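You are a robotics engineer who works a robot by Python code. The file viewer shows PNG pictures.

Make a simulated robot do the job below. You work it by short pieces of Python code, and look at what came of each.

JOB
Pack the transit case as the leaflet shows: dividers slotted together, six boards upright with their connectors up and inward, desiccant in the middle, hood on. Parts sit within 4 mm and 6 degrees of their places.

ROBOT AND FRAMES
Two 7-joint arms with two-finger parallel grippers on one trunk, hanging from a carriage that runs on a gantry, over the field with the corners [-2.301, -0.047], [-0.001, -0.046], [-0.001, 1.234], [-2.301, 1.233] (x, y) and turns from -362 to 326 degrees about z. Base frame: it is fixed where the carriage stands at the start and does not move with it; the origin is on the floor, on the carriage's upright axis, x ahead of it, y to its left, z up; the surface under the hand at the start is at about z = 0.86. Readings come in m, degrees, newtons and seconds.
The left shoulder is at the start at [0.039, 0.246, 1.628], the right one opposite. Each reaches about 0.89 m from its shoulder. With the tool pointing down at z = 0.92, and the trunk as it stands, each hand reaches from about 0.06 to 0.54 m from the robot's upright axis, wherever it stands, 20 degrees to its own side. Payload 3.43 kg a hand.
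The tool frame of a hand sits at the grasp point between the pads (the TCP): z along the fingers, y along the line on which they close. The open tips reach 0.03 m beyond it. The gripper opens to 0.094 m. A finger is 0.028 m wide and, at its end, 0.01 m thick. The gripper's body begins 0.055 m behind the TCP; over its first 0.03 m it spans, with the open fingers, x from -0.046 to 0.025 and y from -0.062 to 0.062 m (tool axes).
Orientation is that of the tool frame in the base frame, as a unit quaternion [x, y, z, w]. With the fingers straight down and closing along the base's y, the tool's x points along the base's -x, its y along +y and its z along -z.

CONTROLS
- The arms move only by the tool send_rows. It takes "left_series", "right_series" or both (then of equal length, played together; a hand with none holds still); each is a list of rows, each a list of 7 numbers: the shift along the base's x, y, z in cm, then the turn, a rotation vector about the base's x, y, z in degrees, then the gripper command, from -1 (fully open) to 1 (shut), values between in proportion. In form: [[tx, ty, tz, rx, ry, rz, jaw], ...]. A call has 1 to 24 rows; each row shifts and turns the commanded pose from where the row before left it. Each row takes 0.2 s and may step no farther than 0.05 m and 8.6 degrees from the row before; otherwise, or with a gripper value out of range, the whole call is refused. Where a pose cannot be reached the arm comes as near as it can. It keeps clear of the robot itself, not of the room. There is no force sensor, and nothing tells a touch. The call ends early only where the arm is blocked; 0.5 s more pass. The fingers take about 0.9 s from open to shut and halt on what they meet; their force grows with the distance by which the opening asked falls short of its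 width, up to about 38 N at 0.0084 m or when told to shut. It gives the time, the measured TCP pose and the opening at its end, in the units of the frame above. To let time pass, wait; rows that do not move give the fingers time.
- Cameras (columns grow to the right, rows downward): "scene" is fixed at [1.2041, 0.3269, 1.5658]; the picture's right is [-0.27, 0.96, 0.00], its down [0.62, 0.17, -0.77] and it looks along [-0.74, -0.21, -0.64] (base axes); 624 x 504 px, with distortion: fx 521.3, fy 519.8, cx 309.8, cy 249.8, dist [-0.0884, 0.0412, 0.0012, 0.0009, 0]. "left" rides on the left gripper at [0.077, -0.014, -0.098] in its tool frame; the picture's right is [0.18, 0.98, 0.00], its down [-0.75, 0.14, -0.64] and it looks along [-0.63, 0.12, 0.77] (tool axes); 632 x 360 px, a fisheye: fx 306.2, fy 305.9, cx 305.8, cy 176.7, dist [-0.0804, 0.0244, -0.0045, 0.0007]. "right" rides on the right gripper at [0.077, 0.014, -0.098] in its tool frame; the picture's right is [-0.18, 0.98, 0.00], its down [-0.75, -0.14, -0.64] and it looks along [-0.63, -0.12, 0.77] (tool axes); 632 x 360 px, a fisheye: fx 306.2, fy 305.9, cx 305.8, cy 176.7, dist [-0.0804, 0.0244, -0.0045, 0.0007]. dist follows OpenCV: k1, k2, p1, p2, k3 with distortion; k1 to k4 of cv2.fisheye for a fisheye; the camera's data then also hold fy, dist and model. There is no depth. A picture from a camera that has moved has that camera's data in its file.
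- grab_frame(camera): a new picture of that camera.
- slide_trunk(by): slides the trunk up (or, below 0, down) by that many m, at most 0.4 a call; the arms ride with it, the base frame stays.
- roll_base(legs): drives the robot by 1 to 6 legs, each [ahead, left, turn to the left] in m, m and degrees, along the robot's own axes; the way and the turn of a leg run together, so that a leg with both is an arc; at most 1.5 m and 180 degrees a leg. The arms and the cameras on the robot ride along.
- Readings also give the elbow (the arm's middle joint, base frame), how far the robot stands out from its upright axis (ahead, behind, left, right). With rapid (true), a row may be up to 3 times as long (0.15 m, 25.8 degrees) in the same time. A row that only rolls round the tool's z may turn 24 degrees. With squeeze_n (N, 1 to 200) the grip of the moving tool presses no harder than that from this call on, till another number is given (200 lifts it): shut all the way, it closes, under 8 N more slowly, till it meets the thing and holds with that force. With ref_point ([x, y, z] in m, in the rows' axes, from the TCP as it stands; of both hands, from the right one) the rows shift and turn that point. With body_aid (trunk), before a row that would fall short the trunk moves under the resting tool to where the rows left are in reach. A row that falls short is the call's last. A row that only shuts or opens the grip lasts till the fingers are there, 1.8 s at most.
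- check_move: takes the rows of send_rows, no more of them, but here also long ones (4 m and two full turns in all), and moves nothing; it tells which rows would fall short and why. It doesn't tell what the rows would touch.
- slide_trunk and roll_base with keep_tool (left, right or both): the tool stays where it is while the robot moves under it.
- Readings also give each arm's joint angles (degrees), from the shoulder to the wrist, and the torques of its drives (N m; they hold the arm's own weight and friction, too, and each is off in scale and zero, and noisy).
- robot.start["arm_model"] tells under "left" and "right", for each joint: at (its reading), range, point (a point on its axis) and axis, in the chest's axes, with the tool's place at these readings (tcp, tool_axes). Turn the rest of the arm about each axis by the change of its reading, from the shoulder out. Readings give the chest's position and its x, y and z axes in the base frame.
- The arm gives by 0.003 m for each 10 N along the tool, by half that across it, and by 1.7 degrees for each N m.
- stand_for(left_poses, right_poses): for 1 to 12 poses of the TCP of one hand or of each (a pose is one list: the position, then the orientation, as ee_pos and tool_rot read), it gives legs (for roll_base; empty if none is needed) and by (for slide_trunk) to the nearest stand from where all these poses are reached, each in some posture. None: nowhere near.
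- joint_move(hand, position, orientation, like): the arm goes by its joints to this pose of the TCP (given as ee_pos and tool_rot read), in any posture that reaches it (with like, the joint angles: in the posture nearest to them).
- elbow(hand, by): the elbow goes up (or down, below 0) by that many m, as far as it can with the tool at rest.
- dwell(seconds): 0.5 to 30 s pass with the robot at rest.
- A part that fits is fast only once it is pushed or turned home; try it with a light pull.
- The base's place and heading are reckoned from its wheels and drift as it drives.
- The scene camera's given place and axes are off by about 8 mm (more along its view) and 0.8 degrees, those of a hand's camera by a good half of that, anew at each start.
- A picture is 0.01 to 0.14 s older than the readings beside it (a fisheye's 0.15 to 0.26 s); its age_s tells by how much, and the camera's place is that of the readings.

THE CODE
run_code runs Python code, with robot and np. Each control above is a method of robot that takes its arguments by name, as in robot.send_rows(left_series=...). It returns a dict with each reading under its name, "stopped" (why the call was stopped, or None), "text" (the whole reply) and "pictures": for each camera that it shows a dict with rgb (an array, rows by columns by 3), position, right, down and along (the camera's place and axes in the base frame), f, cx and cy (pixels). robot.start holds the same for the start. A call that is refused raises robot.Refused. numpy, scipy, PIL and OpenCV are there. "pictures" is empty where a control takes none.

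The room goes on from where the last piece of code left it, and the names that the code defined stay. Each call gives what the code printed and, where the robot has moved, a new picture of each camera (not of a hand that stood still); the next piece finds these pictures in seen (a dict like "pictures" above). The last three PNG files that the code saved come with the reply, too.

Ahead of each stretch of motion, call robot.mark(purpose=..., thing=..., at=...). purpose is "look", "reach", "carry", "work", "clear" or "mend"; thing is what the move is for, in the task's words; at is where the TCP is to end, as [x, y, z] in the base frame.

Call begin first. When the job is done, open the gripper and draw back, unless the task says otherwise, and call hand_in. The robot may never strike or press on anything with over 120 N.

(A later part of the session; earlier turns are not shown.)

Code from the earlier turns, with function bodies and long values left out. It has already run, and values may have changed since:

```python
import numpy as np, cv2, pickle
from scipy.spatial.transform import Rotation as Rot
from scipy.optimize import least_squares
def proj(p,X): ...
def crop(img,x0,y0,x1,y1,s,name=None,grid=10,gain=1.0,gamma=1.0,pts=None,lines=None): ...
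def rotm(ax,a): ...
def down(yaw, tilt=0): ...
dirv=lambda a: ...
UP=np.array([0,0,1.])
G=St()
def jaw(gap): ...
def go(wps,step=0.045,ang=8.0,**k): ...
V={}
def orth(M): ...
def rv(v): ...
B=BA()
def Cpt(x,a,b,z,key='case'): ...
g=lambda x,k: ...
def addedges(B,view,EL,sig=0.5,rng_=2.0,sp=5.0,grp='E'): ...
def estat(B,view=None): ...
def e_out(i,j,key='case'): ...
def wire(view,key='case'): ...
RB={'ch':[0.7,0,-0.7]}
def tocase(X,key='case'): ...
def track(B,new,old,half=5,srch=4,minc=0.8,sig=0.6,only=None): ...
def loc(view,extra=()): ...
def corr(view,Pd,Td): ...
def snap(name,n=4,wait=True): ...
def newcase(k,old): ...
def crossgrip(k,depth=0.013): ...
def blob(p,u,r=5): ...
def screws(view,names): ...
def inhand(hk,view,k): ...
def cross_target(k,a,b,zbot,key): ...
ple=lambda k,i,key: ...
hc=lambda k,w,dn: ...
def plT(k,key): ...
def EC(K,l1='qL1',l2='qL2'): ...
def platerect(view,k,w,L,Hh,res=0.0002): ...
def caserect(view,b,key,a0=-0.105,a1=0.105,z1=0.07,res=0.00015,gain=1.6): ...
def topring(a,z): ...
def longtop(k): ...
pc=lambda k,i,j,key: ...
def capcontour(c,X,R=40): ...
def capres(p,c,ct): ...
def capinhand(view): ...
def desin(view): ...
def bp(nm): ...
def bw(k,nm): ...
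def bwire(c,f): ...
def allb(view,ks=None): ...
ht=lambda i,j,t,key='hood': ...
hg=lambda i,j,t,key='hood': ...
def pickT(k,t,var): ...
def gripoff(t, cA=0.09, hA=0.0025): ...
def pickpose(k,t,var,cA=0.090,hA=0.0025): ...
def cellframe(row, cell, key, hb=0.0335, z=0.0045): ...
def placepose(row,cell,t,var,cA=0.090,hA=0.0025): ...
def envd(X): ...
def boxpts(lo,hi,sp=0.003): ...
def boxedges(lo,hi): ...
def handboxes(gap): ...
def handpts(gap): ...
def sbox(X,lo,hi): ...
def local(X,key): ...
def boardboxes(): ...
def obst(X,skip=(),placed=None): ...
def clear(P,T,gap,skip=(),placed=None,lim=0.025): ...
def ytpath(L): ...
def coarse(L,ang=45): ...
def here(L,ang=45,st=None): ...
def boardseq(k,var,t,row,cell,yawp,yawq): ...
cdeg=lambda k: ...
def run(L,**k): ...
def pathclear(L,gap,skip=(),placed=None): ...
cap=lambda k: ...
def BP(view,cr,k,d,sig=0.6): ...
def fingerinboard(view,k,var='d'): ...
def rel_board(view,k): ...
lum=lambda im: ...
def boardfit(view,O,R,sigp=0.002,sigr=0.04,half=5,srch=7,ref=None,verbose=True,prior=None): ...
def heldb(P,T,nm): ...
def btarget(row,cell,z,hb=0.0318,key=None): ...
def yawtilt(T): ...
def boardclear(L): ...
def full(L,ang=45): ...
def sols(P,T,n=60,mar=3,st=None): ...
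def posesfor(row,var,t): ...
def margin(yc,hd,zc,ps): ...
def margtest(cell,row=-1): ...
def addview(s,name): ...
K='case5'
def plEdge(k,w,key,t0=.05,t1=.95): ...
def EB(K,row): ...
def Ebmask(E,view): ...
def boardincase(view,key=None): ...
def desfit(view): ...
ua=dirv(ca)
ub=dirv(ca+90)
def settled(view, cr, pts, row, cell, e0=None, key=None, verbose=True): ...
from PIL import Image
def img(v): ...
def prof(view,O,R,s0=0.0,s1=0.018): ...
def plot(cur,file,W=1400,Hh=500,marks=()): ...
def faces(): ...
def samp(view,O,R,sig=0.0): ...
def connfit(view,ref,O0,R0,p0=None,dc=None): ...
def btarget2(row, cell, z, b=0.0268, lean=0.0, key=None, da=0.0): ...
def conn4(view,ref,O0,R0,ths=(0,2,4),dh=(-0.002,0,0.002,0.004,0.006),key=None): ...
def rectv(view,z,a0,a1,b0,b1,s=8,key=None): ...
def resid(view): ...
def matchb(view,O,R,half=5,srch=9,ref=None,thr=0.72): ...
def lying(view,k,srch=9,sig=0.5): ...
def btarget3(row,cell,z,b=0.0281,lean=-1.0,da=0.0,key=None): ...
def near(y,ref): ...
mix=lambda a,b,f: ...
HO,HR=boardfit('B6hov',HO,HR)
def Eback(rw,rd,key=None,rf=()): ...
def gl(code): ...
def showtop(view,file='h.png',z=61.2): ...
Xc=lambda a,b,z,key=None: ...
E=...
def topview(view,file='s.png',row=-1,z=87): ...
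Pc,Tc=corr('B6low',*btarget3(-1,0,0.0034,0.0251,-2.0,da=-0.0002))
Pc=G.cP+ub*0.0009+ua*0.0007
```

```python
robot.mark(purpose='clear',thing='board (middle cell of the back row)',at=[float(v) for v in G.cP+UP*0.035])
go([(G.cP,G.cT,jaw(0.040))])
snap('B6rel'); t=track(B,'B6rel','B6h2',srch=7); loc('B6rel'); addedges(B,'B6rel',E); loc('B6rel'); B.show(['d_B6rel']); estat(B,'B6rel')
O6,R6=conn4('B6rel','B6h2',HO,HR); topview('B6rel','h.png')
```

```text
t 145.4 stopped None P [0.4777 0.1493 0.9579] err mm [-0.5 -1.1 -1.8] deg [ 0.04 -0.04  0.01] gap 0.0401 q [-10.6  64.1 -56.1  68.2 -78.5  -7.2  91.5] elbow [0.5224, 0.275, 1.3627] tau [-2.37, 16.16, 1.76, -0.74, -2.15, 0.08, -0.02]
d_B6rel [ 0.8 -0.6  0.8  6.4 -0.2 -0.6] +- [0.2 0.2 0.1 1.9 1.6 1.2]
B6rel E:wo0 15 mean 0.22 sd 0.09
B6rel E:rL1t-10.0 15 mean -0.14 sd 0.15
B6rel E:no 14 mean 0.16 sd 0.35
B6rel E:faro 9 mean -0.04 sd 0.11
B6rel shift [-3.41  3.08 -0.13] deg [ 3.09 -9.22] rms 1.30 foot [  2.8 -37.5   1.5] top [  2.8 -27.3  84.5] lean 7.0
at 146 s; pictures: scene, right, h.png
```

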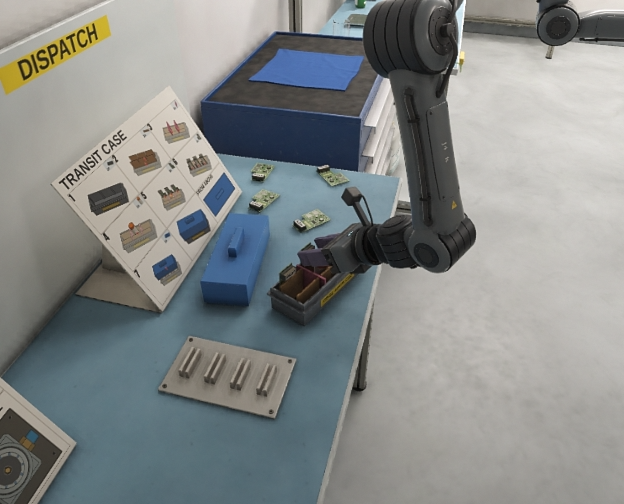

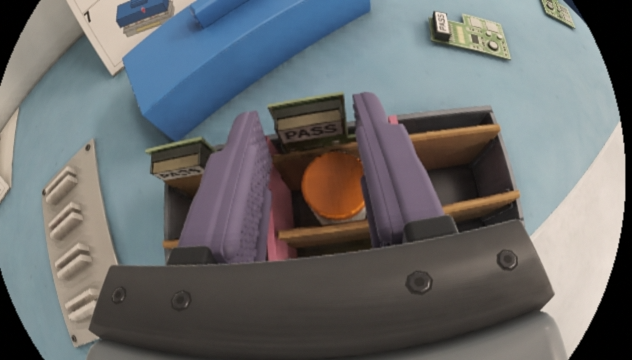

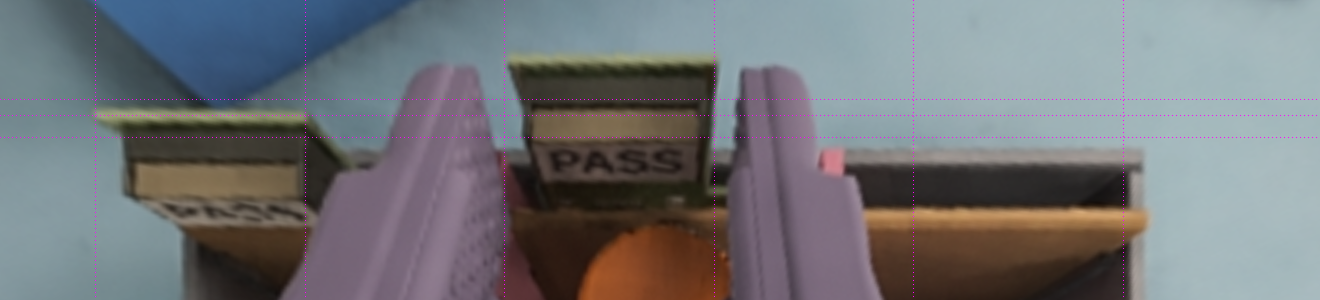

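```python
def conn4(view,ref,O0,R0,key=None,hr=(-0.009,0.009),sr=0.002):
    tp=samp(ref,O0,R0); piv=np.array([0.074,0.0087,0.01])
    def pose(p): R1=R0@rv([p[3],p[4],0]); return O0+R0@(piv+p[:3])-R1@piv,R1
    off=np.array([1e-3]*3+[1e-2]*2)*0.3
    def f(p): p=p-off; return np.r_[np.concatenate([(a-b) for a,b in zip(samp(view,*pose(p)),tp)]),p[0]/0.0003]
    c=[np.array([0,ds,h,0,-np.radians(h*750)]) for h in np.arange(*hr,0.0004) for ds in np.arange(-sr,sr+1e-4,0.0005)]
    p=min(c,key=lambda p:np.sum(f(p+off)**2)); so=least_squares(f,p+off,x_scale=[1e-3]*3+[1e-2]*2,jac='3-point'); p=so.x-off; O,R=pose(p); Pt,Tt=B.tool(view)
    pts=[tocase(Pt+Tt@(O+R@q),key or K)*1000 for q in ((0,0,0.0035),(0.0836,0,0.0035))]
    print(view,'shift',np.round(p[:3]*1000,2),'deg',np.round(np.degrees(p[3:]),2),'rms %.2f'%np.sqrt(np.mean(so.fun**2)),'foot',np.round(pts[0],1),'top',np.round(pts[1],1),'lean(in) %.1f'%np.degrees(np.arcsin((abs(pts[0][1])-abs(pts[1][1]))/83.6))); return O,R
_=conn4('B6low','B6hov',HO,HR); _=conn4('B6home','B6low',HO,HR); _=conn4('B6h2','B6low',HO,HR); O6,R6=conn4('B6rel','B6h2',HO,HR)
ims=[cv2.resize(img(v)[60:260,200:440],None,fx=3,fy=3,interpolation=cv2.INTER_CUBIC) for v in ['B6h2','B6rel']]
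Image.fromarray((255*(np.hstack(ims)/255.)**0.7).astype(np.uint8)).save('h.png')
```

```text
B6low shift [ 0.13 -0.01  0.03] deg [-0.13 -0.67] rms 0.25 foot [  2.1 -27.1  10.3] top [  2.2 -29.3  93.9] lean(in) -1.5
B6home shift [-0.02 -0.03  0.02] deg [-0.15  0.17] rms 0.18 foot [ -1.  -25.    3.4] top [ -1.  -28.5  86.9] lean(in) -2.4
B6h2 shift [ 0.08 -0.06  0.07] deg [-0.17  0.13] rms 0.17 foot [ -1.  -24.9   3.5] top [ -0.7 -28.2  87. ] lean(in) -2.3
B6rel shift [ 0.06 -0.13 -5.99] deg [0.48 4.26] rms 0.53 foot [ -1.  -25.7   3.2] top [ -0.7 -35.1  86.2] lean(in) -6.4
at 146 s; pictures: h.png
```

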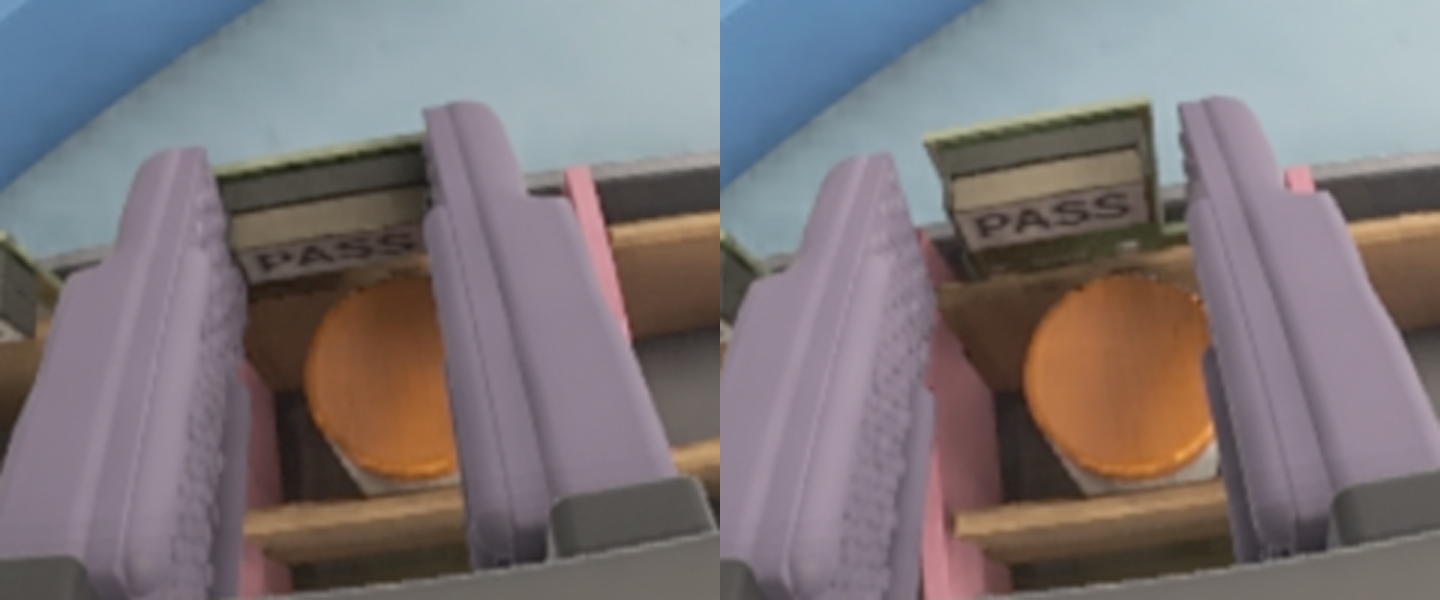

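```python
Pt,Tt=B.tool('B6rel'); Ow=Pt+Tt@O6; Rw=Tt@R6
Td=Rw@HR.T; Pd=Ow-Td@HO+Rw@np.array([0,0,-0.0008]); Pc,Tc=corr('B6rel',Pd,Td); print(np.round(np.array([ua,ub,UP])@(Pc-G.cP)*1000,1),yawtilt(Tc),yawtilt(G.cT))
y_,t_=yawtilt(Td); print(pathclear([(Pt,*yawtilt(Tt)),(Pd,y_,t_)],0.04))
robot.mark(purpose='mend',thing='board (middle cell of the back row)',at=[float(v) for v in Pc])
go([(Pc,Tc,jaw(0.040))])
snap('B6m0'); t=track(B,'B6m0','B6rel',srch=7); loc('B6m0'); addedges(B,'B6m0',E); loc('B6m0'); B.show(['d_B6m0'])
O7,R7=conn4('B6m0','B6rel',O6,R6); print('A in board',np.round(R7.T@(np.array([0.0136,0,0.0296])-O7)*1000,1),'before',np.round(HR.T@(np.array([0.0136,0,0.0296])-HO)*1000,1))
```

```text
[-0.4 -8.4  1.5] (np.float64(67.40682944617863), np.float64(-53.90515979658974)) (np.float64(66.93944442970029), np.float64(-58.167887548882184))
tip/des:7 tip/case:8 fin/des:13 fin/p-11:18
t 146.6 stopped None P [0.4735 0.1438 0.9586] err mm [-1.1  1.  -2.6] deg [-0.39  0.09  0.09] gap 0.0401 q [-15.4  67.8 -54.8  75.  -72.1  -7.2  93.8] elbow [0.5309, 0.2634, 1.3884] tau [-2.58, 15.87, 1.63, -1.52, -2.18, 0.07, -0.05]
d_B6m0 [-1.9 -0.7 -0.6  3.  -3.8  1. ] +- [0.5 0.2 0.5 2.3 1.7 1.3]
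B6m0 shift [-0.19  0.46  7.09] deg [-0.38 -4.36] rms 0.35 foot [ -2.3 -26.5   1.4] top [ -2.6 -35.   84.6] lean(in) -5.8
A in board [90.4  8.2  1.7] before [90.8  8.5  2.9]
at 147 s; pictures: scene, right
```

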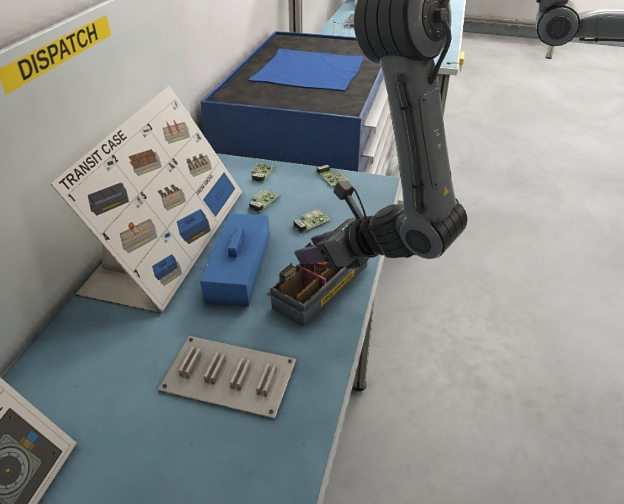

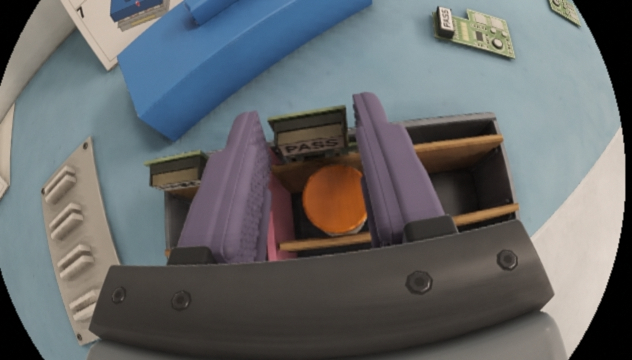

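```python
def locv(view,old,E,srch=7,verbose=True):
    t=track(B,view,old,srch=srch); loc(view); addedges(B,view,E,0.5,4.0); loc(view); addedges(B,view,E); loc(view)
    if verbose: B.show(['d_'+view]); estat(B,view)
go([(G.cP,G.cT,1.0)],squeeze_n=22)
snap('B6m1',wait=False); locv('B6m1','B6rel',E)
O8,R8=conn4('B6m1','B6h2',HO,HR); print('A in board',np.round(R8.T@(np.array([0.0136,0,0.0296])-O8)*1000,1))
crop(img('B6m1'),140,90,540,260,3.4,'h.png',grid=20,lines=wire('B6m1',K))
```

```text
t 148.2 stopped None P [0.4739 0.1436 0.9587] err mm [-0.7  0.8 -2.5] deg [-0.39  0.09  0.09] gap 0.0303 q [-15.3  67.7 -54.8  74.8 -72.2  -7.1  93.7] elbow [0.53, 0.2633, 1.385] tau [-2.45, 15.44, 1.56, -0.59, -2.16, 0.06, 0.02]
d_B6m1 [ 0.2 -0.6  1.4  6.6 -0.6 -2.4] +- [0.2 0.2 0.1 2.  1.6 1.2]
B6m1 E:wi0 14 mean 0.68 sd 0.07
B6m1 E:wo0 15 mean 0.37 sd 0.09
B6m1 E:rL1t-10.0 16 mean -0.86 sd 0.16
B6m1 E:no 15 mean 0.04 sd 0.23
B6m1 E:faro 9 mean -0.10 sd 0.24
B6m1 shift [0.3  0.06 0.26] deg [0.35 0.79] rms 0.28 foot [ -1.1 -24.9   3.1] top [ -1.  -34.9  86.1] lean(in) -6.8
A in board [90.6  8.4  2.8]
at 148 s; pictures: scene, right, h.png
```

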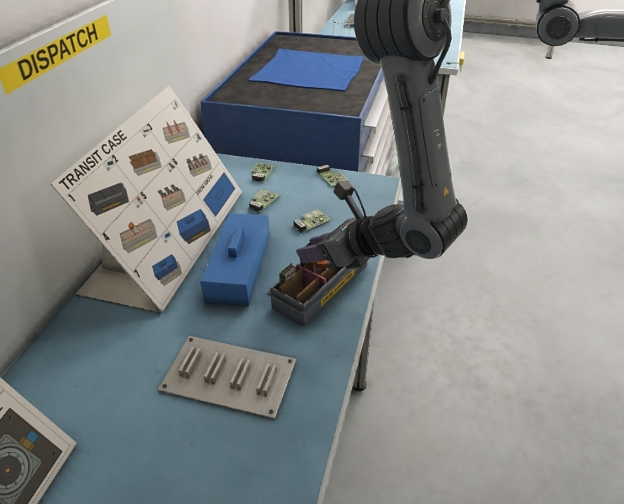

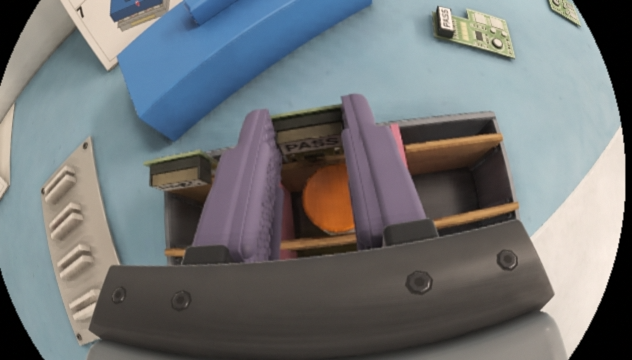

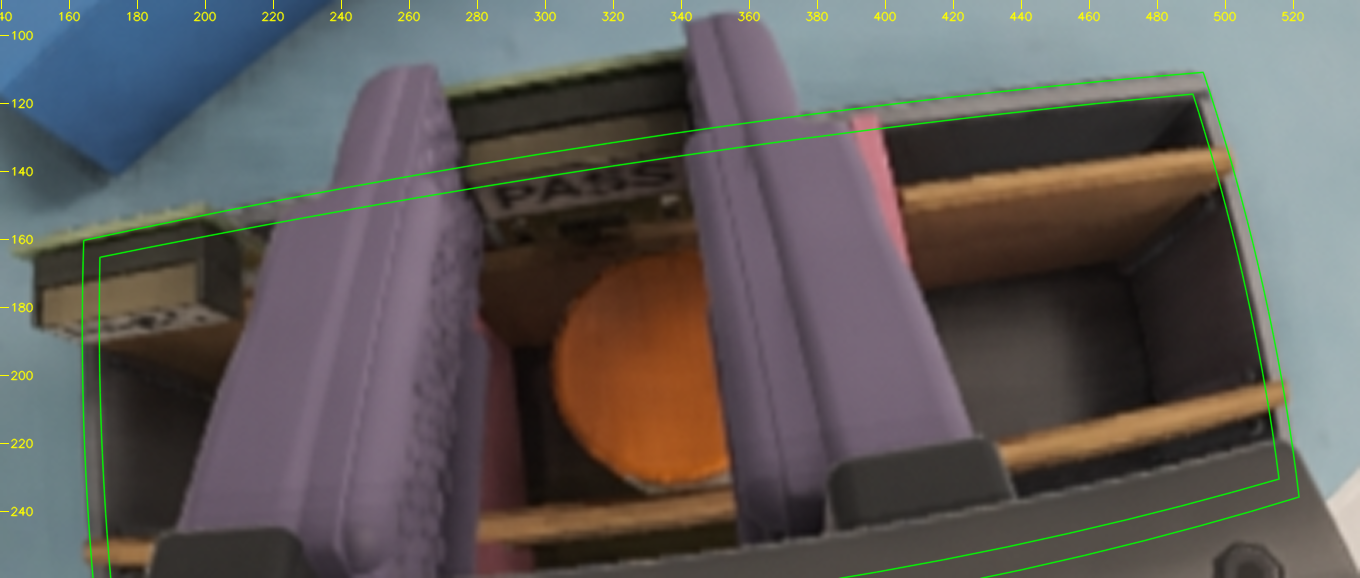

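```python
def corrv(view,Pd,Td):
    Pt,Tt=B.tool(view); return V[view]['cP']+(Pd-Pt),orth(Td@Tt.T@V[view]['cT'])
HO1,HR1=HO.copy(),HR.copy(); piv=np.array([0.074,0.0087,0.01]); HR=HR1@rv([0.002,np.radians(0.6),0]); HO=HO1+HR1@(piv+[0.0003,0,0.00026])-HR@piv
boardincase('B6m1')
Pd,Td=btarget3(-1,0,0.0036,0.0252,-0.3,da=0.0003); Pc,Tc=corrv('B6home',Pd,Td); Pc2,Tc2=corr('B6m1',Pd,Td); print(np.round(np.array([ua,ub,UP])@(Pc-G.cP)*1000,1),np.round(np.array([ua,ub,UP])@(Pc2-G.cP)*1000,1),yawtilt(Tc),yawtilt(Tc2))
print(pathclear([(Pd+UP*0.001,*yawtilt(Td)),(Pd,*yawtilt(Td))],0.03))
```

```text
PCB corners (bottom +s, bottom -s, top +s): [[24.8, -25.0, 3.1], [-27.1, -25.3, 3.1], [24.9, -34.7, 86.1]]
[ 0.9 10.7 -2.9] [ 1.5 10.5 -2.4] (np.float64(66.79237723663232), np.float64(-60.72421599616129)) (np.float64(67.14692595005116), np.float64(-60.26401844258952))
tip/des:0 tip/case:8 fin/des:10 fin/case:18
at 148 s; pictures: none, as the robot has not moved
```

```python
Pc=0.5*(Pc+Pc2)+UP*0.0003; ya,ta=yawtilt(G.cT); yb_,tb_=(np.array(yawtilt(Tc))+yawtilt(Tc2))/2; Ps=G.cP.copy()
robot.mark(purpose='mend',thing='board (middle cell of the back row)',at=[float(v) for v in Pc])
Ts=G.cT.copy(); dv=Rot.from_matrix(orth(0.5*(Tc+Tc2))@Ts.T).as_rotvec()
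go([(mix(Ps,Pc,f_)+UP*u_,rv(dv*f_)@Ts,1.0) for f_,u_ in ((0.35,0.0012),(0.65,0.0013),(0.87,0.0007),(1,0))])
snap('B6m2'); locv('B6m2','B6h2',E); boardincase('B6m2'); _=conn4('B6m2','B6m1',HO,HR); topview('B6m2','h.png'); desfit('B6m2')
```

```text
t 149.5 stopped None P [0.4805 0.1517 0.9587] err mm [ 0.7 -0.4 -0.1] deg [ 0.02  0.01 -0.07] gap 0.0303 q [ -4.5  62.5 -63.3  64.2 -79.7  -4.8  91.1] elbow [0.5235, 0.2887, 1.3605] tau [-1.81, 17.38, 1.94, -0.7, -2.2, -0.02, 0.05]
d_B6m2 [ 0.1 -2.1  1.1  8.1 -0.3  0.5] +- [0.2 0.2 0.1 2.  1.6 1.3]
B6m2 E:wi0 14 mean 0.91 sd 0.08
B6m2 E:wo0 14 mean -0.28 sd 0.07
B6m2 E:rL1t-10.0 15 mean -0.71 sd 0.12
B6m2 E:rL2t-10.0 2 mean 0.57 sd 0.10
B6m2 E:no 14 mean 0.23 sd 0.33
B6m2 E:faro 9 mean 0.03 sd 0.18
PCB corners (bottom +s, bottom -s, top +s): [[26.7, -26.4, 4.7], [-25.1, -26.3, 4.8], [27.0, -27.1, 88.2]]
B6m2 shift [-0.03 -0.02 -0.01] deg [-0.07 -0.05] rms 0.20 foot [  0.8 -26.4   4.7] top [  1.  -27.   88.3] lean(in) -0.4
desiccant at [2.2 2.3] rms 6.78
at 150 s; pictures: scene, right, h.png
```

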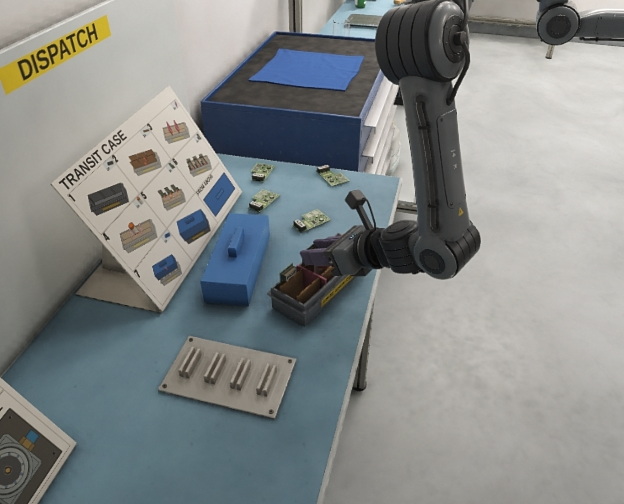

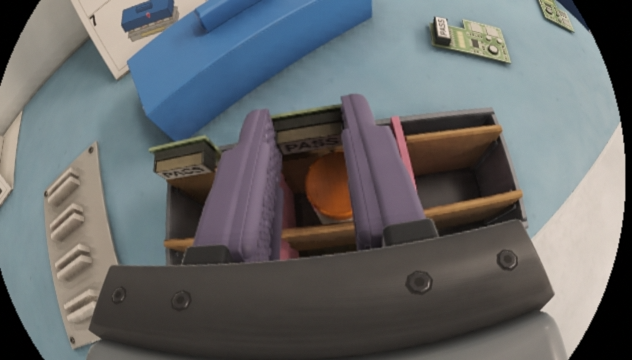

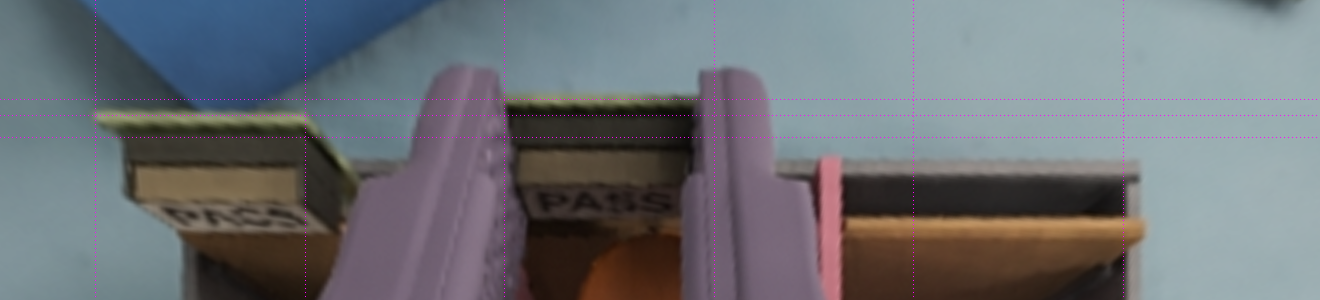

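```python
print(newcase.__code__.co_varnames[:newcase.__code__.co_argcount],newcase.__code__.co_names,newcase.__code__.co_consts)
for rr in zip(*[resid(v) for v in ('B6low','B6home','B6h2','B6rel','B6m2')]): print(rr[0][0],*[np.round(q[1],1) for q in rr])
for v in ('B6low','B6home','B6h2','B6rel','B6m1','B6m2'):
    Pt,Tt=B.tool(v); print(v,np.round(tocase(V[v]['P'],K)*1000,1),np.round(tocase(V[v]['cP'],K)*1000,1),np.round(tocase(Pt,K)*1000,1),'B corner',np.round(tocase(Pt+Tt@[-0.0136,0.0152,0.0296],K)*1000,1),np.round(tocase(Pt+Tt@[-0.0136,-0.0152,0.0296],K)*1000,1),V[v]['q'])
ims=[cv2.resize(img(v)[130:240,280:400],None,fx=5,fy=5,interpolation=cv2.INTER_CUBIC) for v in ['B6h2','B6m2']]
Image.fromarray((255*(np.hstack(ims)/255.)**0.7).astype(np.uint8)).save('h.png')
```

```text
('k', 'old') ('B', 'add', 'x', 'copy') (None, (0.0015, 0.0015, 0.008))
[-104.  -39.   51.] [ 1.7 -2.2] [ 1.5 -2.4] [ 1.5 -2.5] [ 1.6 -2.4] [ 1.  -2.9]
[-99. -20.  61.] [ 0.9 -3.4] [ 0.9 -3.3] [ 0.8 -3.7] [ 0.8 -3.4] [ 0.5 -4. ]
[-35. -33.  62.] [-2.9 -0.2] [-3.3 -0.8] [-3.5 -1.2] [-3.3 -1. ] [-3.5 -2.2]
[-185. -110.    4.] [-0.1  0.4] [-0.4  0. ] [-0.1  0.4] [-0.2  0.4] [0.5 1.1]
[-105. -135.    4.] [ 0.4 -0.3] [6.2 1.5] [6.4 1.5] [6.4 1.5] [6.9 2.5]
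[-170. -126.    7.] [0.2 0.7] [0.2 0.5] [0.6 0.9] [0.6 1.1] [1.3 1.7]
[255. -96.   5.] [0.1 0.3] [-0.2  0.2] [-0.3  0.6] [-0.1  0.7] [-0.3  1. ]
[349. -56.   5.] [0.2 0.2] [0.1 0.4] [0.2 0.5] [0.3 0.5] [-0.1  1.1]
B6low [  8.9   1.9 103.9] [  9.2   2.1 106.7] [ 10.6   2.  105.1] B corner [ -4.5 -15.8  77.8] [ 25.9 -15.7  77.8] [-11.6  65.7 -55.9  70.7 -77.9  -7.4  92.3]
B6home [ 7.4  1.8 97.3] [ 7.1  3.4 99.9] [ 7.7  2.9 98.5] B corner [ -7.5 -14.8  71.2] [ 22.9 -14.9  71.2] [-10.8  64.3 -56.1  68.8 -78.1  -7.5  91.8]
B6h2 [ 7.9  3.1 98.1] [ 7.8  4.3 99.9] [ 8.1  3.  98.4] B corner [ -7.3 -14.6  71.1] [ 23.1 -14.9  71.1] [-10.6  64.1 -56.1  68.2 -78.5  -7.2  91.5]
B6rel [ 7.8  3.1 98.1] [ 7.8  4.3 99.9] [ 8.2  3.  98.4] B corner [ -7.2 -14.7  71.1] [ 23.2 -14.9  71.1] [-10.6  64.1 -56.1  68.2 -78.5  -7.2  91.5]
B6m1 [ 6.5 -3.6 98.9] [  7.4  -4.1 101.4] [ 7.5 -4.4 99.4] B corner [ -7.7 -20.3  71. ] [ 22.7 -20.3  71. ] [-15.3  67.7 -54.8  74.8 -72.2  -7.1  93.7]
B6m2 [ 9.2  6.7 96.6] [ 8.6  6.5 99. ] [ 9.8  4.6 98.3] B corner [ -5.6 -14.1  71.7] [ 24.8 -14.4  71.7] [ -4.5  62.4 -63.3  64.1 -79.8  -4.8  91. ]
at 150 s; pictures: h.png
```

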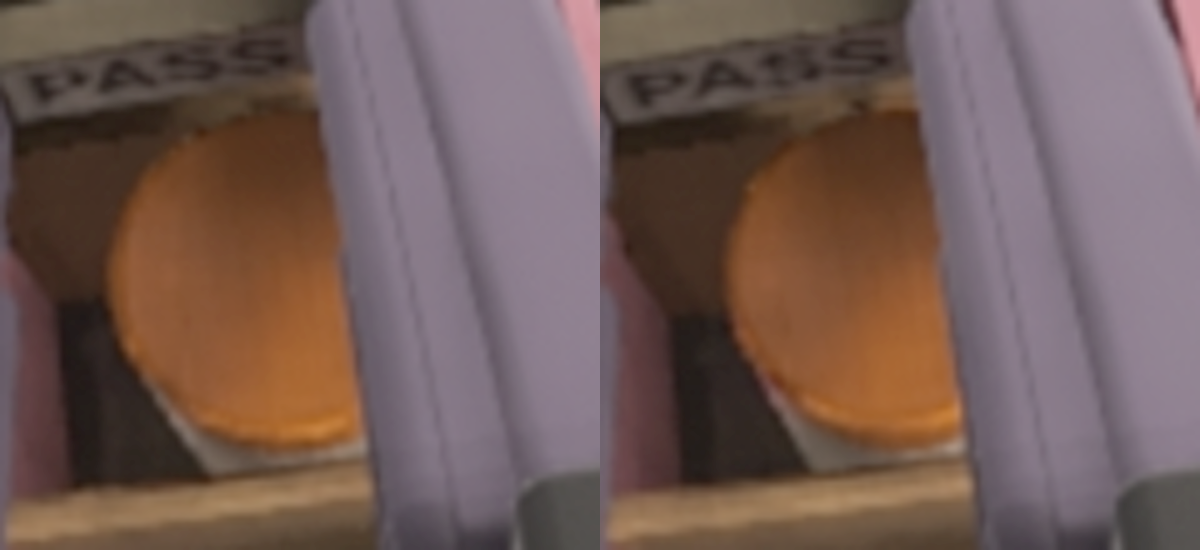

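```python
Pt,Tt=B.tool('B6m2'); pv=Cpt(B.x,0,-0.026,0.023,K); dR=rotm(ua,np.radians(-1.0))
Pd=pv+dR@(Pt-pv)+ub*0.0006-UP*0.0009-ua*0.0003; Pc,Tc=corr('B6m2',Pd,dR@Tt); print(np.round(np.array([ua,ub,UP])@(Pc-G.cP)*1000,1),yawtilt(Tc))
robot.mark(purpose='mend',thing='board (middle cell of the back row)',at=[float(v) for v in Pc])
go([(Pc,Tc,1.0)])
snap('B6m3'); locv('B6m3','B6m2',E); boardincase('B6m3'); _=conn4('B6m3','B6m1',HO,HR); topview('B6m3','h.png')
for rr in zip(*[resid(v) for v in ('B6m2','B6m3')]): print(rr[0][0],np.round(rr[1][1]-rr[0][1],1),end='; ')
```

```text
[-0.3  1.9 -1.4] (np.float64(66.97108123314896), np.float64(-61.49410006610403))
t 150.4 stopped None P [0.4805 0.153  0.9566] err mm [ 0.3 -1.  -0.8] deg [ 0.33 -0.09  0.03] gap 0.0303 q [ -3.6  61.5 -63.7  62.5 -80.8  -4.9  90.4] elbow [0.5184, 0.2927, 1.3544] tau [-1.08, 16.21, 1.78, -1.64, -2.44, -0.11, -0.06]
d_B6m3 [ 0.  -1.8  1.   7.1  0.9  0.9] +- [0.2 0.2 0.1 2.  1.6 1.3]
B6m3 E:wi0 14 mean 0.81 sd 0.09
B6m3 E:wo0 14 mean -0.37 sd 0.08
B6m3 E:rL1t-10.0 15 mean -0.83 sd 0.12
B6m3 E:rL2t-10.0 8 mean 0.38 sd 0.11
B6m3 E:no 14 mean 0.27 sd 0.38
B6m3 E:faro 9 mean 0.12 sd 0.17
PCB corners (bottom +s, bottom -s, top +s): [[25.9, -26.1, 3.7], [-26.0, -26.0, 4.0], [26.4, -25.7, 87.3]]
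B6m3 shift [ 0.02 -0.05  0.04] deg [-0.17 -0.03] rms 0.28 foot [ -0.1 -26.1   3.9] top [  0.4 -25.6  87.5] lean(in) 0.3
[-104.  -39.   51.] [0.  0.2]; [-99. -20.  61.] [-0.3 -0.4]; [-35. -33.  62.] [-0.1 -0.6]; [-185. -110.    4.] [-0.1  0.1]; [-105. -135.    4.] [0.1 0.4]; [-170. -126.    7.] [0.  0.2]; [255. -96.   5.] [-0.2 -0.1]; [349. -56.   5.] [-0.  -0.1];
at 151 s; pictures: scene, h.png
```

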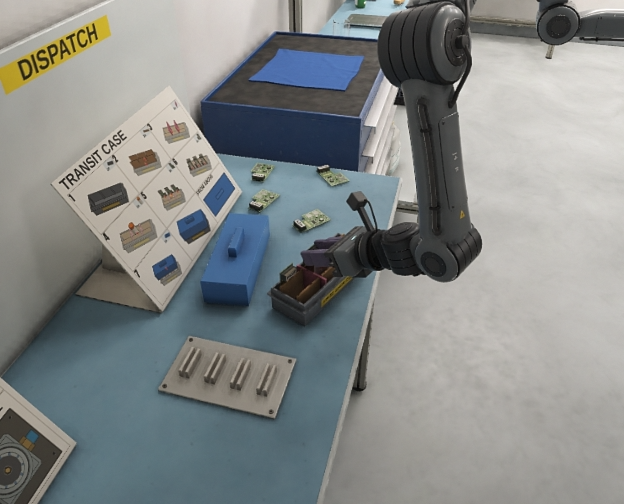

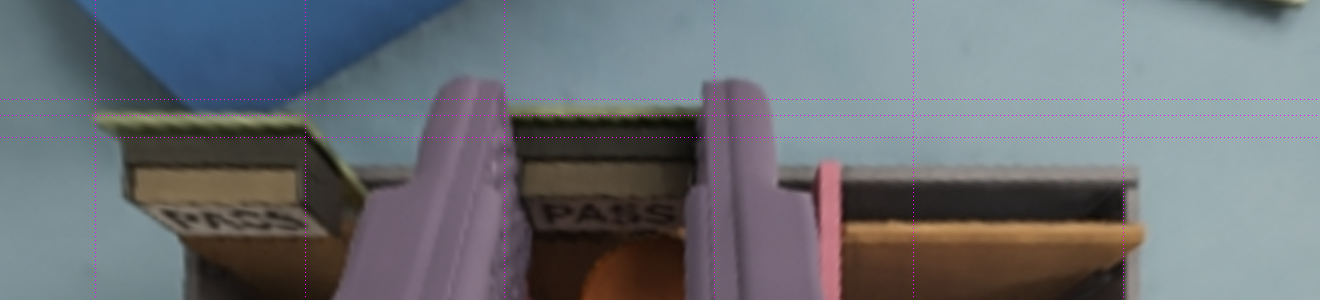

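```python
robot.mark(purpose='clear',thing='board (middle cell of the back row)',at=[float(v) for v in G.cP+UP*0.035])
go([(G.cP,G.cT,jaw(0.040))])
snap('B6rel2')
Kold=K; newcase('case6',K); K='case6'
def Emid(): return Eback([(0.04,0.27)],[(0.04,0.28)],rf=[(0.04,0.2),(0.47,0.63)])+[('faro',e_out(1,-1,K),e_out(1,1,K),{**RB,'t0':.3,'t1':.65})]
def tabletrack(view,old,srch=6):
    track(B,view,old,srch=srch)
    B.obs[:]=[o for o in B.obs if not(o[0]==view and o[1]=='p' and o[2](B.x)[2]>g(B.x,'zT')+0.02)]
tabletrack('B6rel2','B6low'); loc('B6rel2'); B.show(['d_B6rel2']); E=Emid()
addedges(B,'B6rel2',E,0.5,4.0); loc('B6rel2',[K]); addedges(B,'B6rel2',E); loc('B6rel2',[K]); B.show(['d_B6rel2',K,Kold]); estat(B,'B6rel2')
for r in resid('B6rel2'): print(r[0],np.round(r[1],1),end=' ; ')
print(); O9,R9=conn4('B6rel2','B6m3',HO,HR); topview('B6rel2','h.png')
```

```text
t 151.7 stopped None P [0.4807 0.153  0.9565] err mm [ 0.5 -1.  -0.9] deg [-0.12 -0.27 -0.1 ] gap 0.0401 q [ -3.3  61.1 -63.8  61.9 -81.2  -5.1  90.5] elbow [0.5176, 0.2913, 1.3504] tau [-1.15, 15.67, 1.9, -1.16, -2.26, 0.08, -0.03]
d_B6rel2 [ 0.2  1.1 -0.2  0.5  0.4  2. ] +- [0.9 0.5 0.5 2.4 2.  1.9]
d_B6rel2 [0.8 0.9 0.4 2.2 1.7 0.9] +- [0.8 0.4 0.2 2.1 1.8 1.7]
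case6 [ 469.8  151.2 -396. ] +- [0.6 0.5 4.1]
case5 [ 469.3  149.4 -394.7] +- 
B6rel2 E:wi0 14 mean 0.82 sd 0.06
B6rel2 E:wo0 14 mean -0.42 sd 0.08
B6rel2 E:rL1t-10.0 16 mean -0.91 sd 0.13
B6rel2 E:rL2t-10.0 11 mean 0.43 sd 0.11
B6rel2 E:no 14 mean 0.11 sd 0.41
B6rel2 E:faro 9 mean 0.07 sd 0.13
[-185. -112.    4.] [-0.3  0. ] ; [-170. -128.    7.] [0.1 0.6] ; [256. -97.   5.] [-0.  -0.1] ; [349. -58.   5.] [0.4 0.3] ; 
B6rel2 shift [-0.29  0.86  1.87] deg [ 0.36 -2.16] rms 0.40 foot [  1.2 -27.8   3.8] top [  1.  -23.3  87.3] lean(in) 3.1
at 152 s; pictures: scene, right, h.png
```

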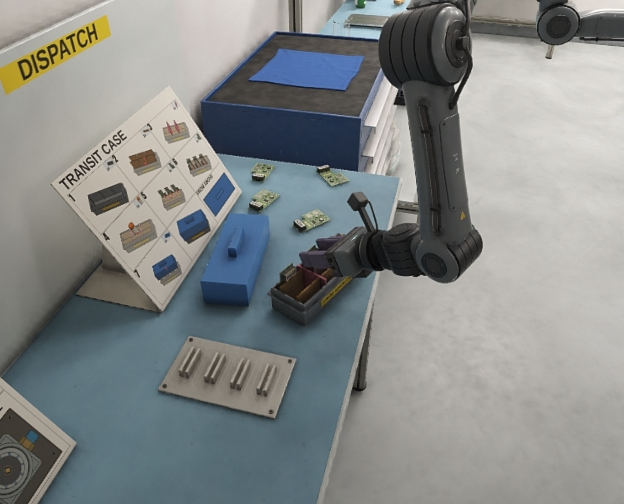

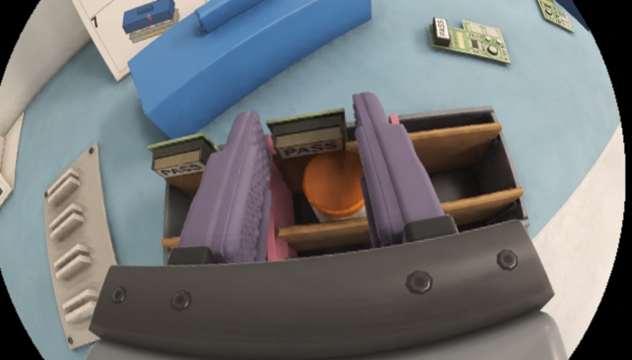

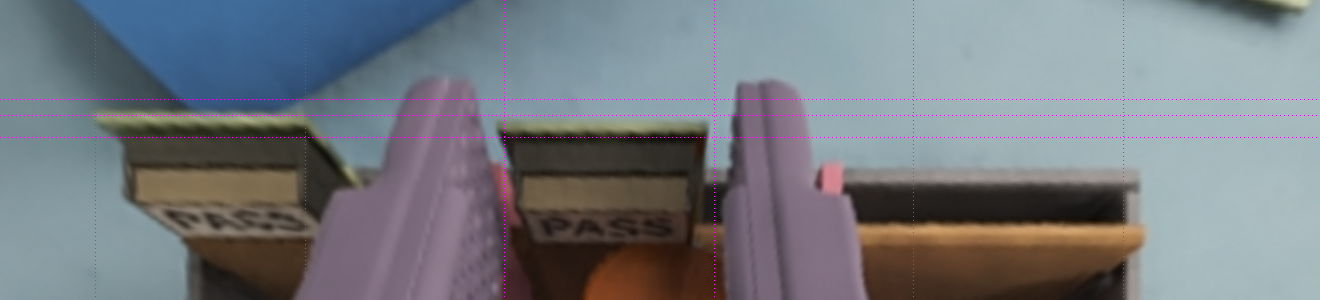

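```python
G.placed.append((-1,0)); G.hold=None; cellframe.__defaults__=(0.0290,0.0035)
ca=np.degrees(B.x[K][2]); ua=dirv(ca); ub=dirv(ca+90); yb=ca+90; yf=ca+270
k='B2'; print(cdeg(k),B.x[k])
for var,t,cA,hA in (('d',10,0.091,0.004),('d',14,0.091,0.0035),('d',18,0.091,0.003),('u',22,0.090,0.003)):
    Pp2,Tp2=pickpose(k,t,var,cA,hA); Pq,Tq=placepose(-1,-1,t,var,cA+0.001,hA); sg=1 if var=='d' else -1
    y2=near(cdeg(k)+(180 if var=='d' else 0),120); yq=yb if var=='d' else yf
    assert np.allclose(down(y2,sg*t),Tp2,atol=1e-6) and np.allclose(down(yq,-sg*(90-t)),Tq,atol=1e-3)
    print(var,t,round(y2,1),np.round(Pp2,3),'pick:',pathclear([(Pp2+UP*0.04,y2,sg*t),(Pp2,y2,sg*t)],0.044),'| place:',pathclear([(Pq+UP*0.04,yq,-sg*(90-t)),(Pq,yq,-sg*(90-t))],0.04))
    print('   ',here([(G.cP,*yawtilt(G.cT)),(G.cP+UP*0.04,*yawtilt(G.cT))]+boardseq(k,var,t,-1,-1,y2,yq)))
```

```text
-137.01888279033224 [ 0.0989  0.1069 -2.3914]
d 10 43.0 [0.044 0.044 0.895] pick: tip/table:4 tip/B2:4 cam/cabinet:8 fin/B2:13 | place: tip/case:6 fin/des:7 fin/case:9 tip/des:14 tip/p-10:19 fin/p-10:20
    11 rows: ok
d 14 43.0 [0.043 0.043 0.895] pick: cam/cabinet:0 tip/table:3 tip/B2:4 fin/B2:13 | place: tip/case:6 fin/des:8 fin/case:11 tip/des:14 tip/p-10:19 fin/p-10:20
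    11 rows: ok
d 18 43.0 [0.041 0.041 0.895] pick: cam/cabinet:-8 tip/table:3 tip/B2:4 fin/B2:14 | place: tip/case:7 fin/des:9 fin/case:13 tip/des:15 tip/p-10:20
    11 rows: ok
u 22 223.0 [0.04  0.04  0.895] pick: tip/table:3 tip/B2:4 fin/B2:14 | place: tip/case:6 fin/des:10 fin/case:14 tip/des:15 tip/p-10:20
    13 rows: 3, 4, 5, 6, 7, 8, 9, 10, 11, 12, 13 [(1 is at the shoulder) 0.013 5.0]
at 152 s; pictures: scene
```

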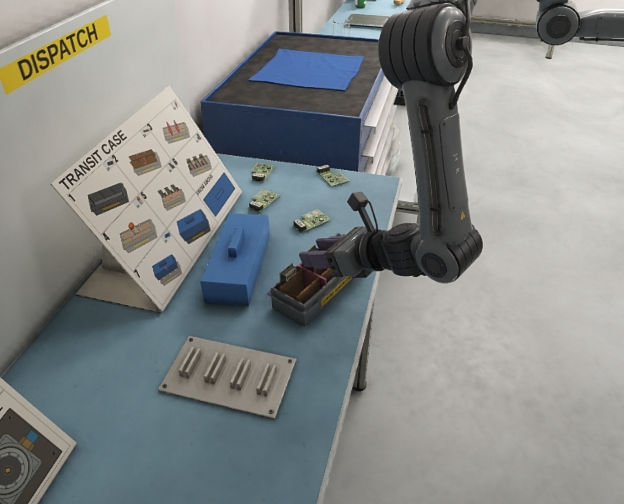

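```python
t2=8; Pp2,Tp2=pickpose('B2',t2,'d',0.091,0.0043); y2=near(cdeg('B2')+180,120); Pq,Tq=placepose(-1,-1,t2,'d',0.092,0.0043)
print('pick:',pathclear([(Pp2+UP*0.04,y2,t2),(Pp2,y2,t2)],0.044),'| place:',pathclear([(Pq+UP*0.04,yb,t2-90),(Pq,yb,t2-90)],0.04))
y0,t0=yawtilt(G.cT); Ps=G.cP.copy(); pre=Pp2+UP*0.045
L1=[(Ps,y0,t0),(Ps+UP*0.03+ub*0.003,y0,t0,jaw(0.040),0.015)]
L=[L1[-1],(np.r_[mix(Ps,pre,0.15)[:2],1.005],mix(y0,y2,0.15),mix(t0,t2,0.18),jaw(0.044)),(np.r_[mix(Ps,pre,0.8)[:2],0.985],mix(y0,y2,0.9),mix(t0,t2,0.9),jaw(0.044),0.046),(pre+UP*0.012+np.array([0.012,0.004,0]),y2,t2,jaw(0.044)),(pre,y2,t2,jaw(0.044))]
print(len(ytpath(L1)),len(ytpath(L)),pathclear(L1,0.04),'|',pathclear(L,0.044)); print(here(L1+L[1:]+boardseq('B2','d',t2,-1,-1,y2,yb)[1:]))
```

```text
pick: tip/table:4 tip/B2:4 cam/cabinet:13 fin/B2:13 | place: tip/case:6 fin/des:7 fin/case:8 tip/des:14 tip/p-10:19 fin/p-10:19
3 12 tip/p-10:4 tip/des:11 tip/case:19 | 
14 rows: ok
at 152 s; pictures: scene
```

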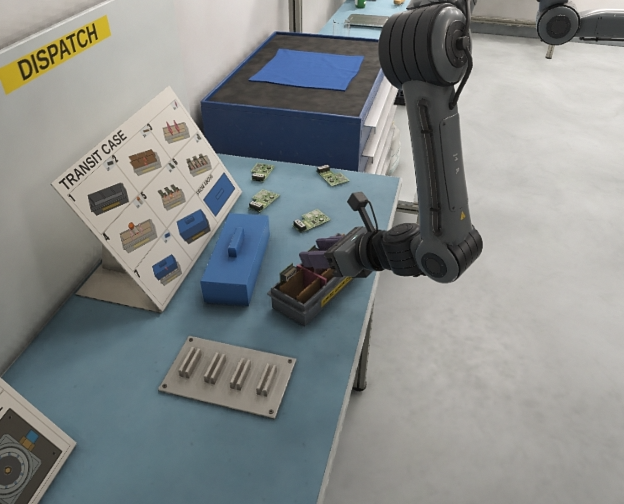

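```python
J=jaw(0.045)
L1=[(Ps,y0,t0),(Ps+UP*0.008+ub*0.003,y0,t0,J,0.015),(Ps+UP*0.03+ub*0.004,y0,t0,J,0.025)]
L=[L1[-1]]+[(w[0],w[1],w[2],J)+tuple(w[4:]) for w in L[1:]]
robot.mark(purpose='reach',thing='board',at=[float(v) for v in Pp2])
run(L1+L[1:])
snap('B2pre'); lying('B2pre','B2'); fingerinboard('B2pre','B2'); _=boardfit('B2pre',*rel_board('B2pre','B2'))
crop(img('B2pre'),220,40,420,220,5,'h.png',lines=allb('B2pre',['B2']))
```

```text
t 155.4 stopped None P [0.0444 0.05   0.9384] err mm [-0.7  5.1 -1.9] deg [ 0.08  0.26 -0.02] gap 0.0448 q [-50.2  20.6 -89.8  69.6  69.9 -27.   76.3] elbow [0.2665, 0.0984, 1.3283] tau [-20.7, 1.29, -6.01, 2.18, 0.04, 0.03, -0.02]
B2pre n 12 rms 2.30 B2 [ 99. 107.] -137.2 d [-0.   0.  -0.4 -0.3  0.7 -0. ]
A [88.6  6.  47.3] B [61.6  6.  51. ] closing axis [ 0.0016 -1.      0.0034] tip face over PCB end 44.0
B2pre n 11 ncc 0.85 rms px 0.48 shift mm [-0.6  0.1 -1. ] deg [-0.76  0.11  0.09]
at 156 s; pictures: scene, right, h.png
```

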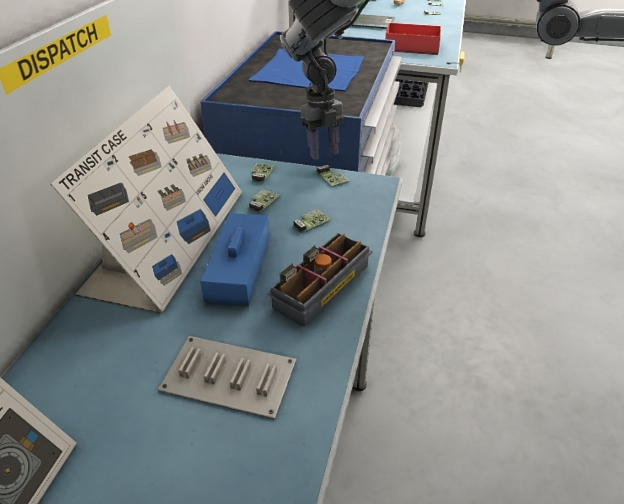

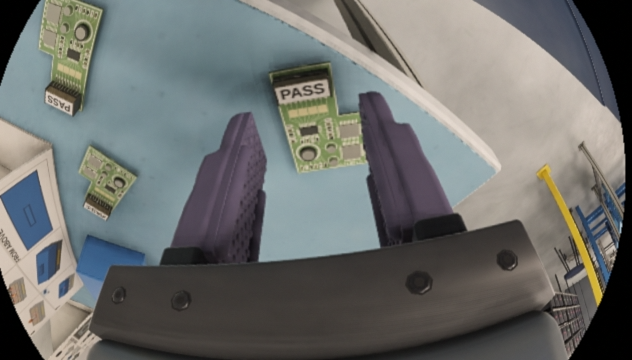

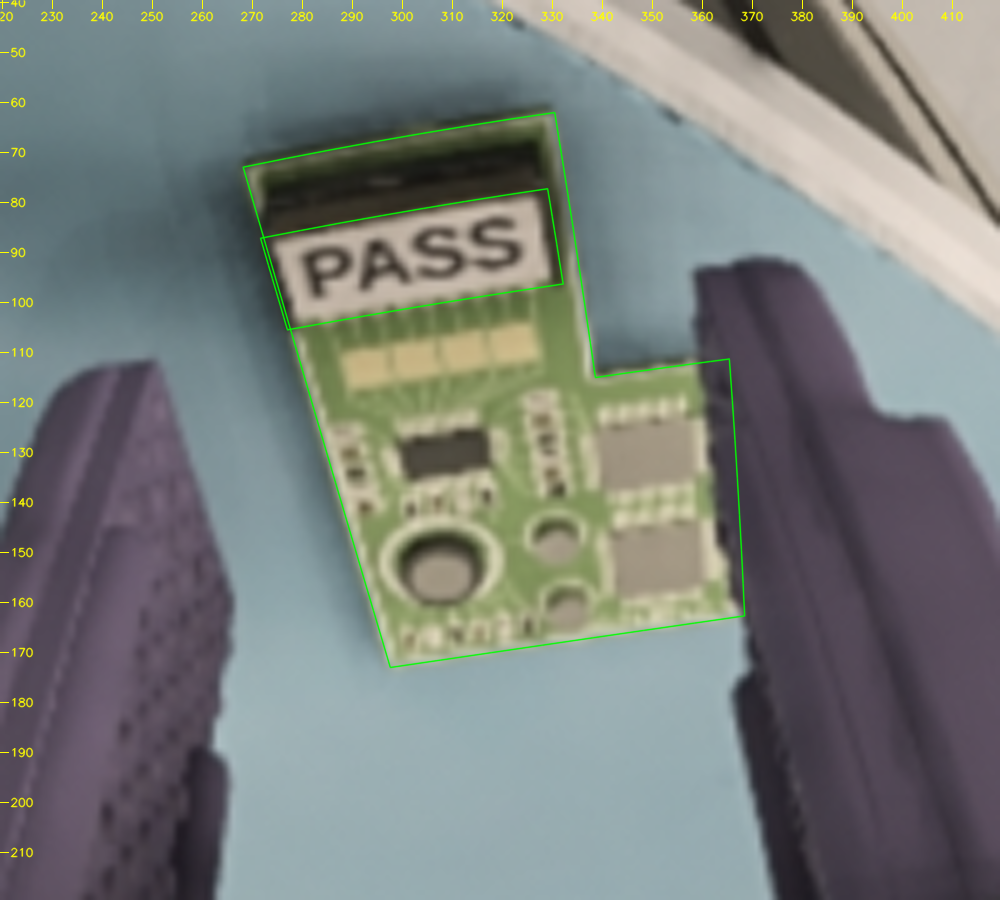

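```python
def lying(view,k,srch=9,sig=0.5,ref=None):
    for it in range(2):
        ob=matchb(view,*rel_board(view,k),srch=srch if it==0 else 3,ref=ref); md=np.median([o[3] for o in ob],0); ob=[o for o in ob if np.linalg.norm(o[3]-md)<(4 if it==0 else 1.8)]
        B.obs[:]=[o for o in B.obs if not(o[0]==view and str(o[5]).startswith('FE'+k))]
        for i,(F,uv,mx,_) in enumerate(ob): B.obs.append((view,'p',(lambda x,F=F:Cpt(x,F[0],F[1],F[2],k)),np.array(uv),sig,'FE%s_%d'%(k,i)))
        loc(view,[k])
    c=B.cam(view); r=np.array([proj(c,Cpt(B.x,*F,k))[0]-uv for F,uv,_,_ in ob])
    print(view,'n',len(ob),'rms %.2f'%np.sqrt((r**2).mean()),k,np.round(B.x[k][:2]*1000,1),round(cdeg(k),2),'d',np.round(B.x['d_'+view]*1000,1))
lying('B2pre','B2'); print(np.round((V['B2pre']['P']-V['B2pre']['cP'])*1000,1))
Pp2,Tp2=pickpose('B2',t2,'d',0.091,0.0043); Pc,Tc=corr('B2pre',Pp2,Tp2); print(np.round((Pc-G.cP)*1000,1),yawtilt(Tc),np.round((Pc-Pp2)*1000,1))
Pc=Pc+UP*0.0005
go([(Pc+UP*0.022,Tc,J,0.03),(Pc+UP*0.006,Tc,J,0.03),(Pc,Tc,J)])
snap('B2at'); lying('B2at','B2'); fingerinboard('B2at','B2')
crop(img('B2at'),220,60,420,240,5,'h.png',lines=allb('B2at',['B2']))
```

```text
B2pre n 11 rms 0.47 B2 [ 99.1 107.3] -137.05 d [ 0.   0.  -0.  -0.5  0.1 -0. ]
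[ 0.2  3.7 -1.1]
[  0.1  -3.5 -43.4] (np.float64(43.03800542138547), np.float64(8.19541865925162)) [-0.1 -3.9  1.6]
t 157.1 stopped None P [0.0453 0.0424 0.8943] err mm [ 0.1  1.  -3.1] deg [ 0.17 -0.05 -0.1 ] gap 0.0448 q [-48.5  15.8 -86.5  57.6  63.2 -24.   83.1] elbow [0.238, 0.1075, 1.3181] tau [-21.54, -0.13, -5.33, 2.25, 0.04, 0.08, -0.03]
B2at n 10 rms 0.27 B2 [ 99.  107.5] -137.03 d [ 0.   0.   0.3 -0.6  0.  -0. ]
A [92.9 10.7  3.8] B [66.  10.7  7.7] closing axis [-0.0006 -1.     -0.0015] tip face over PCB end 1.2
at 158 s; pictures: scene, right, h.png
```

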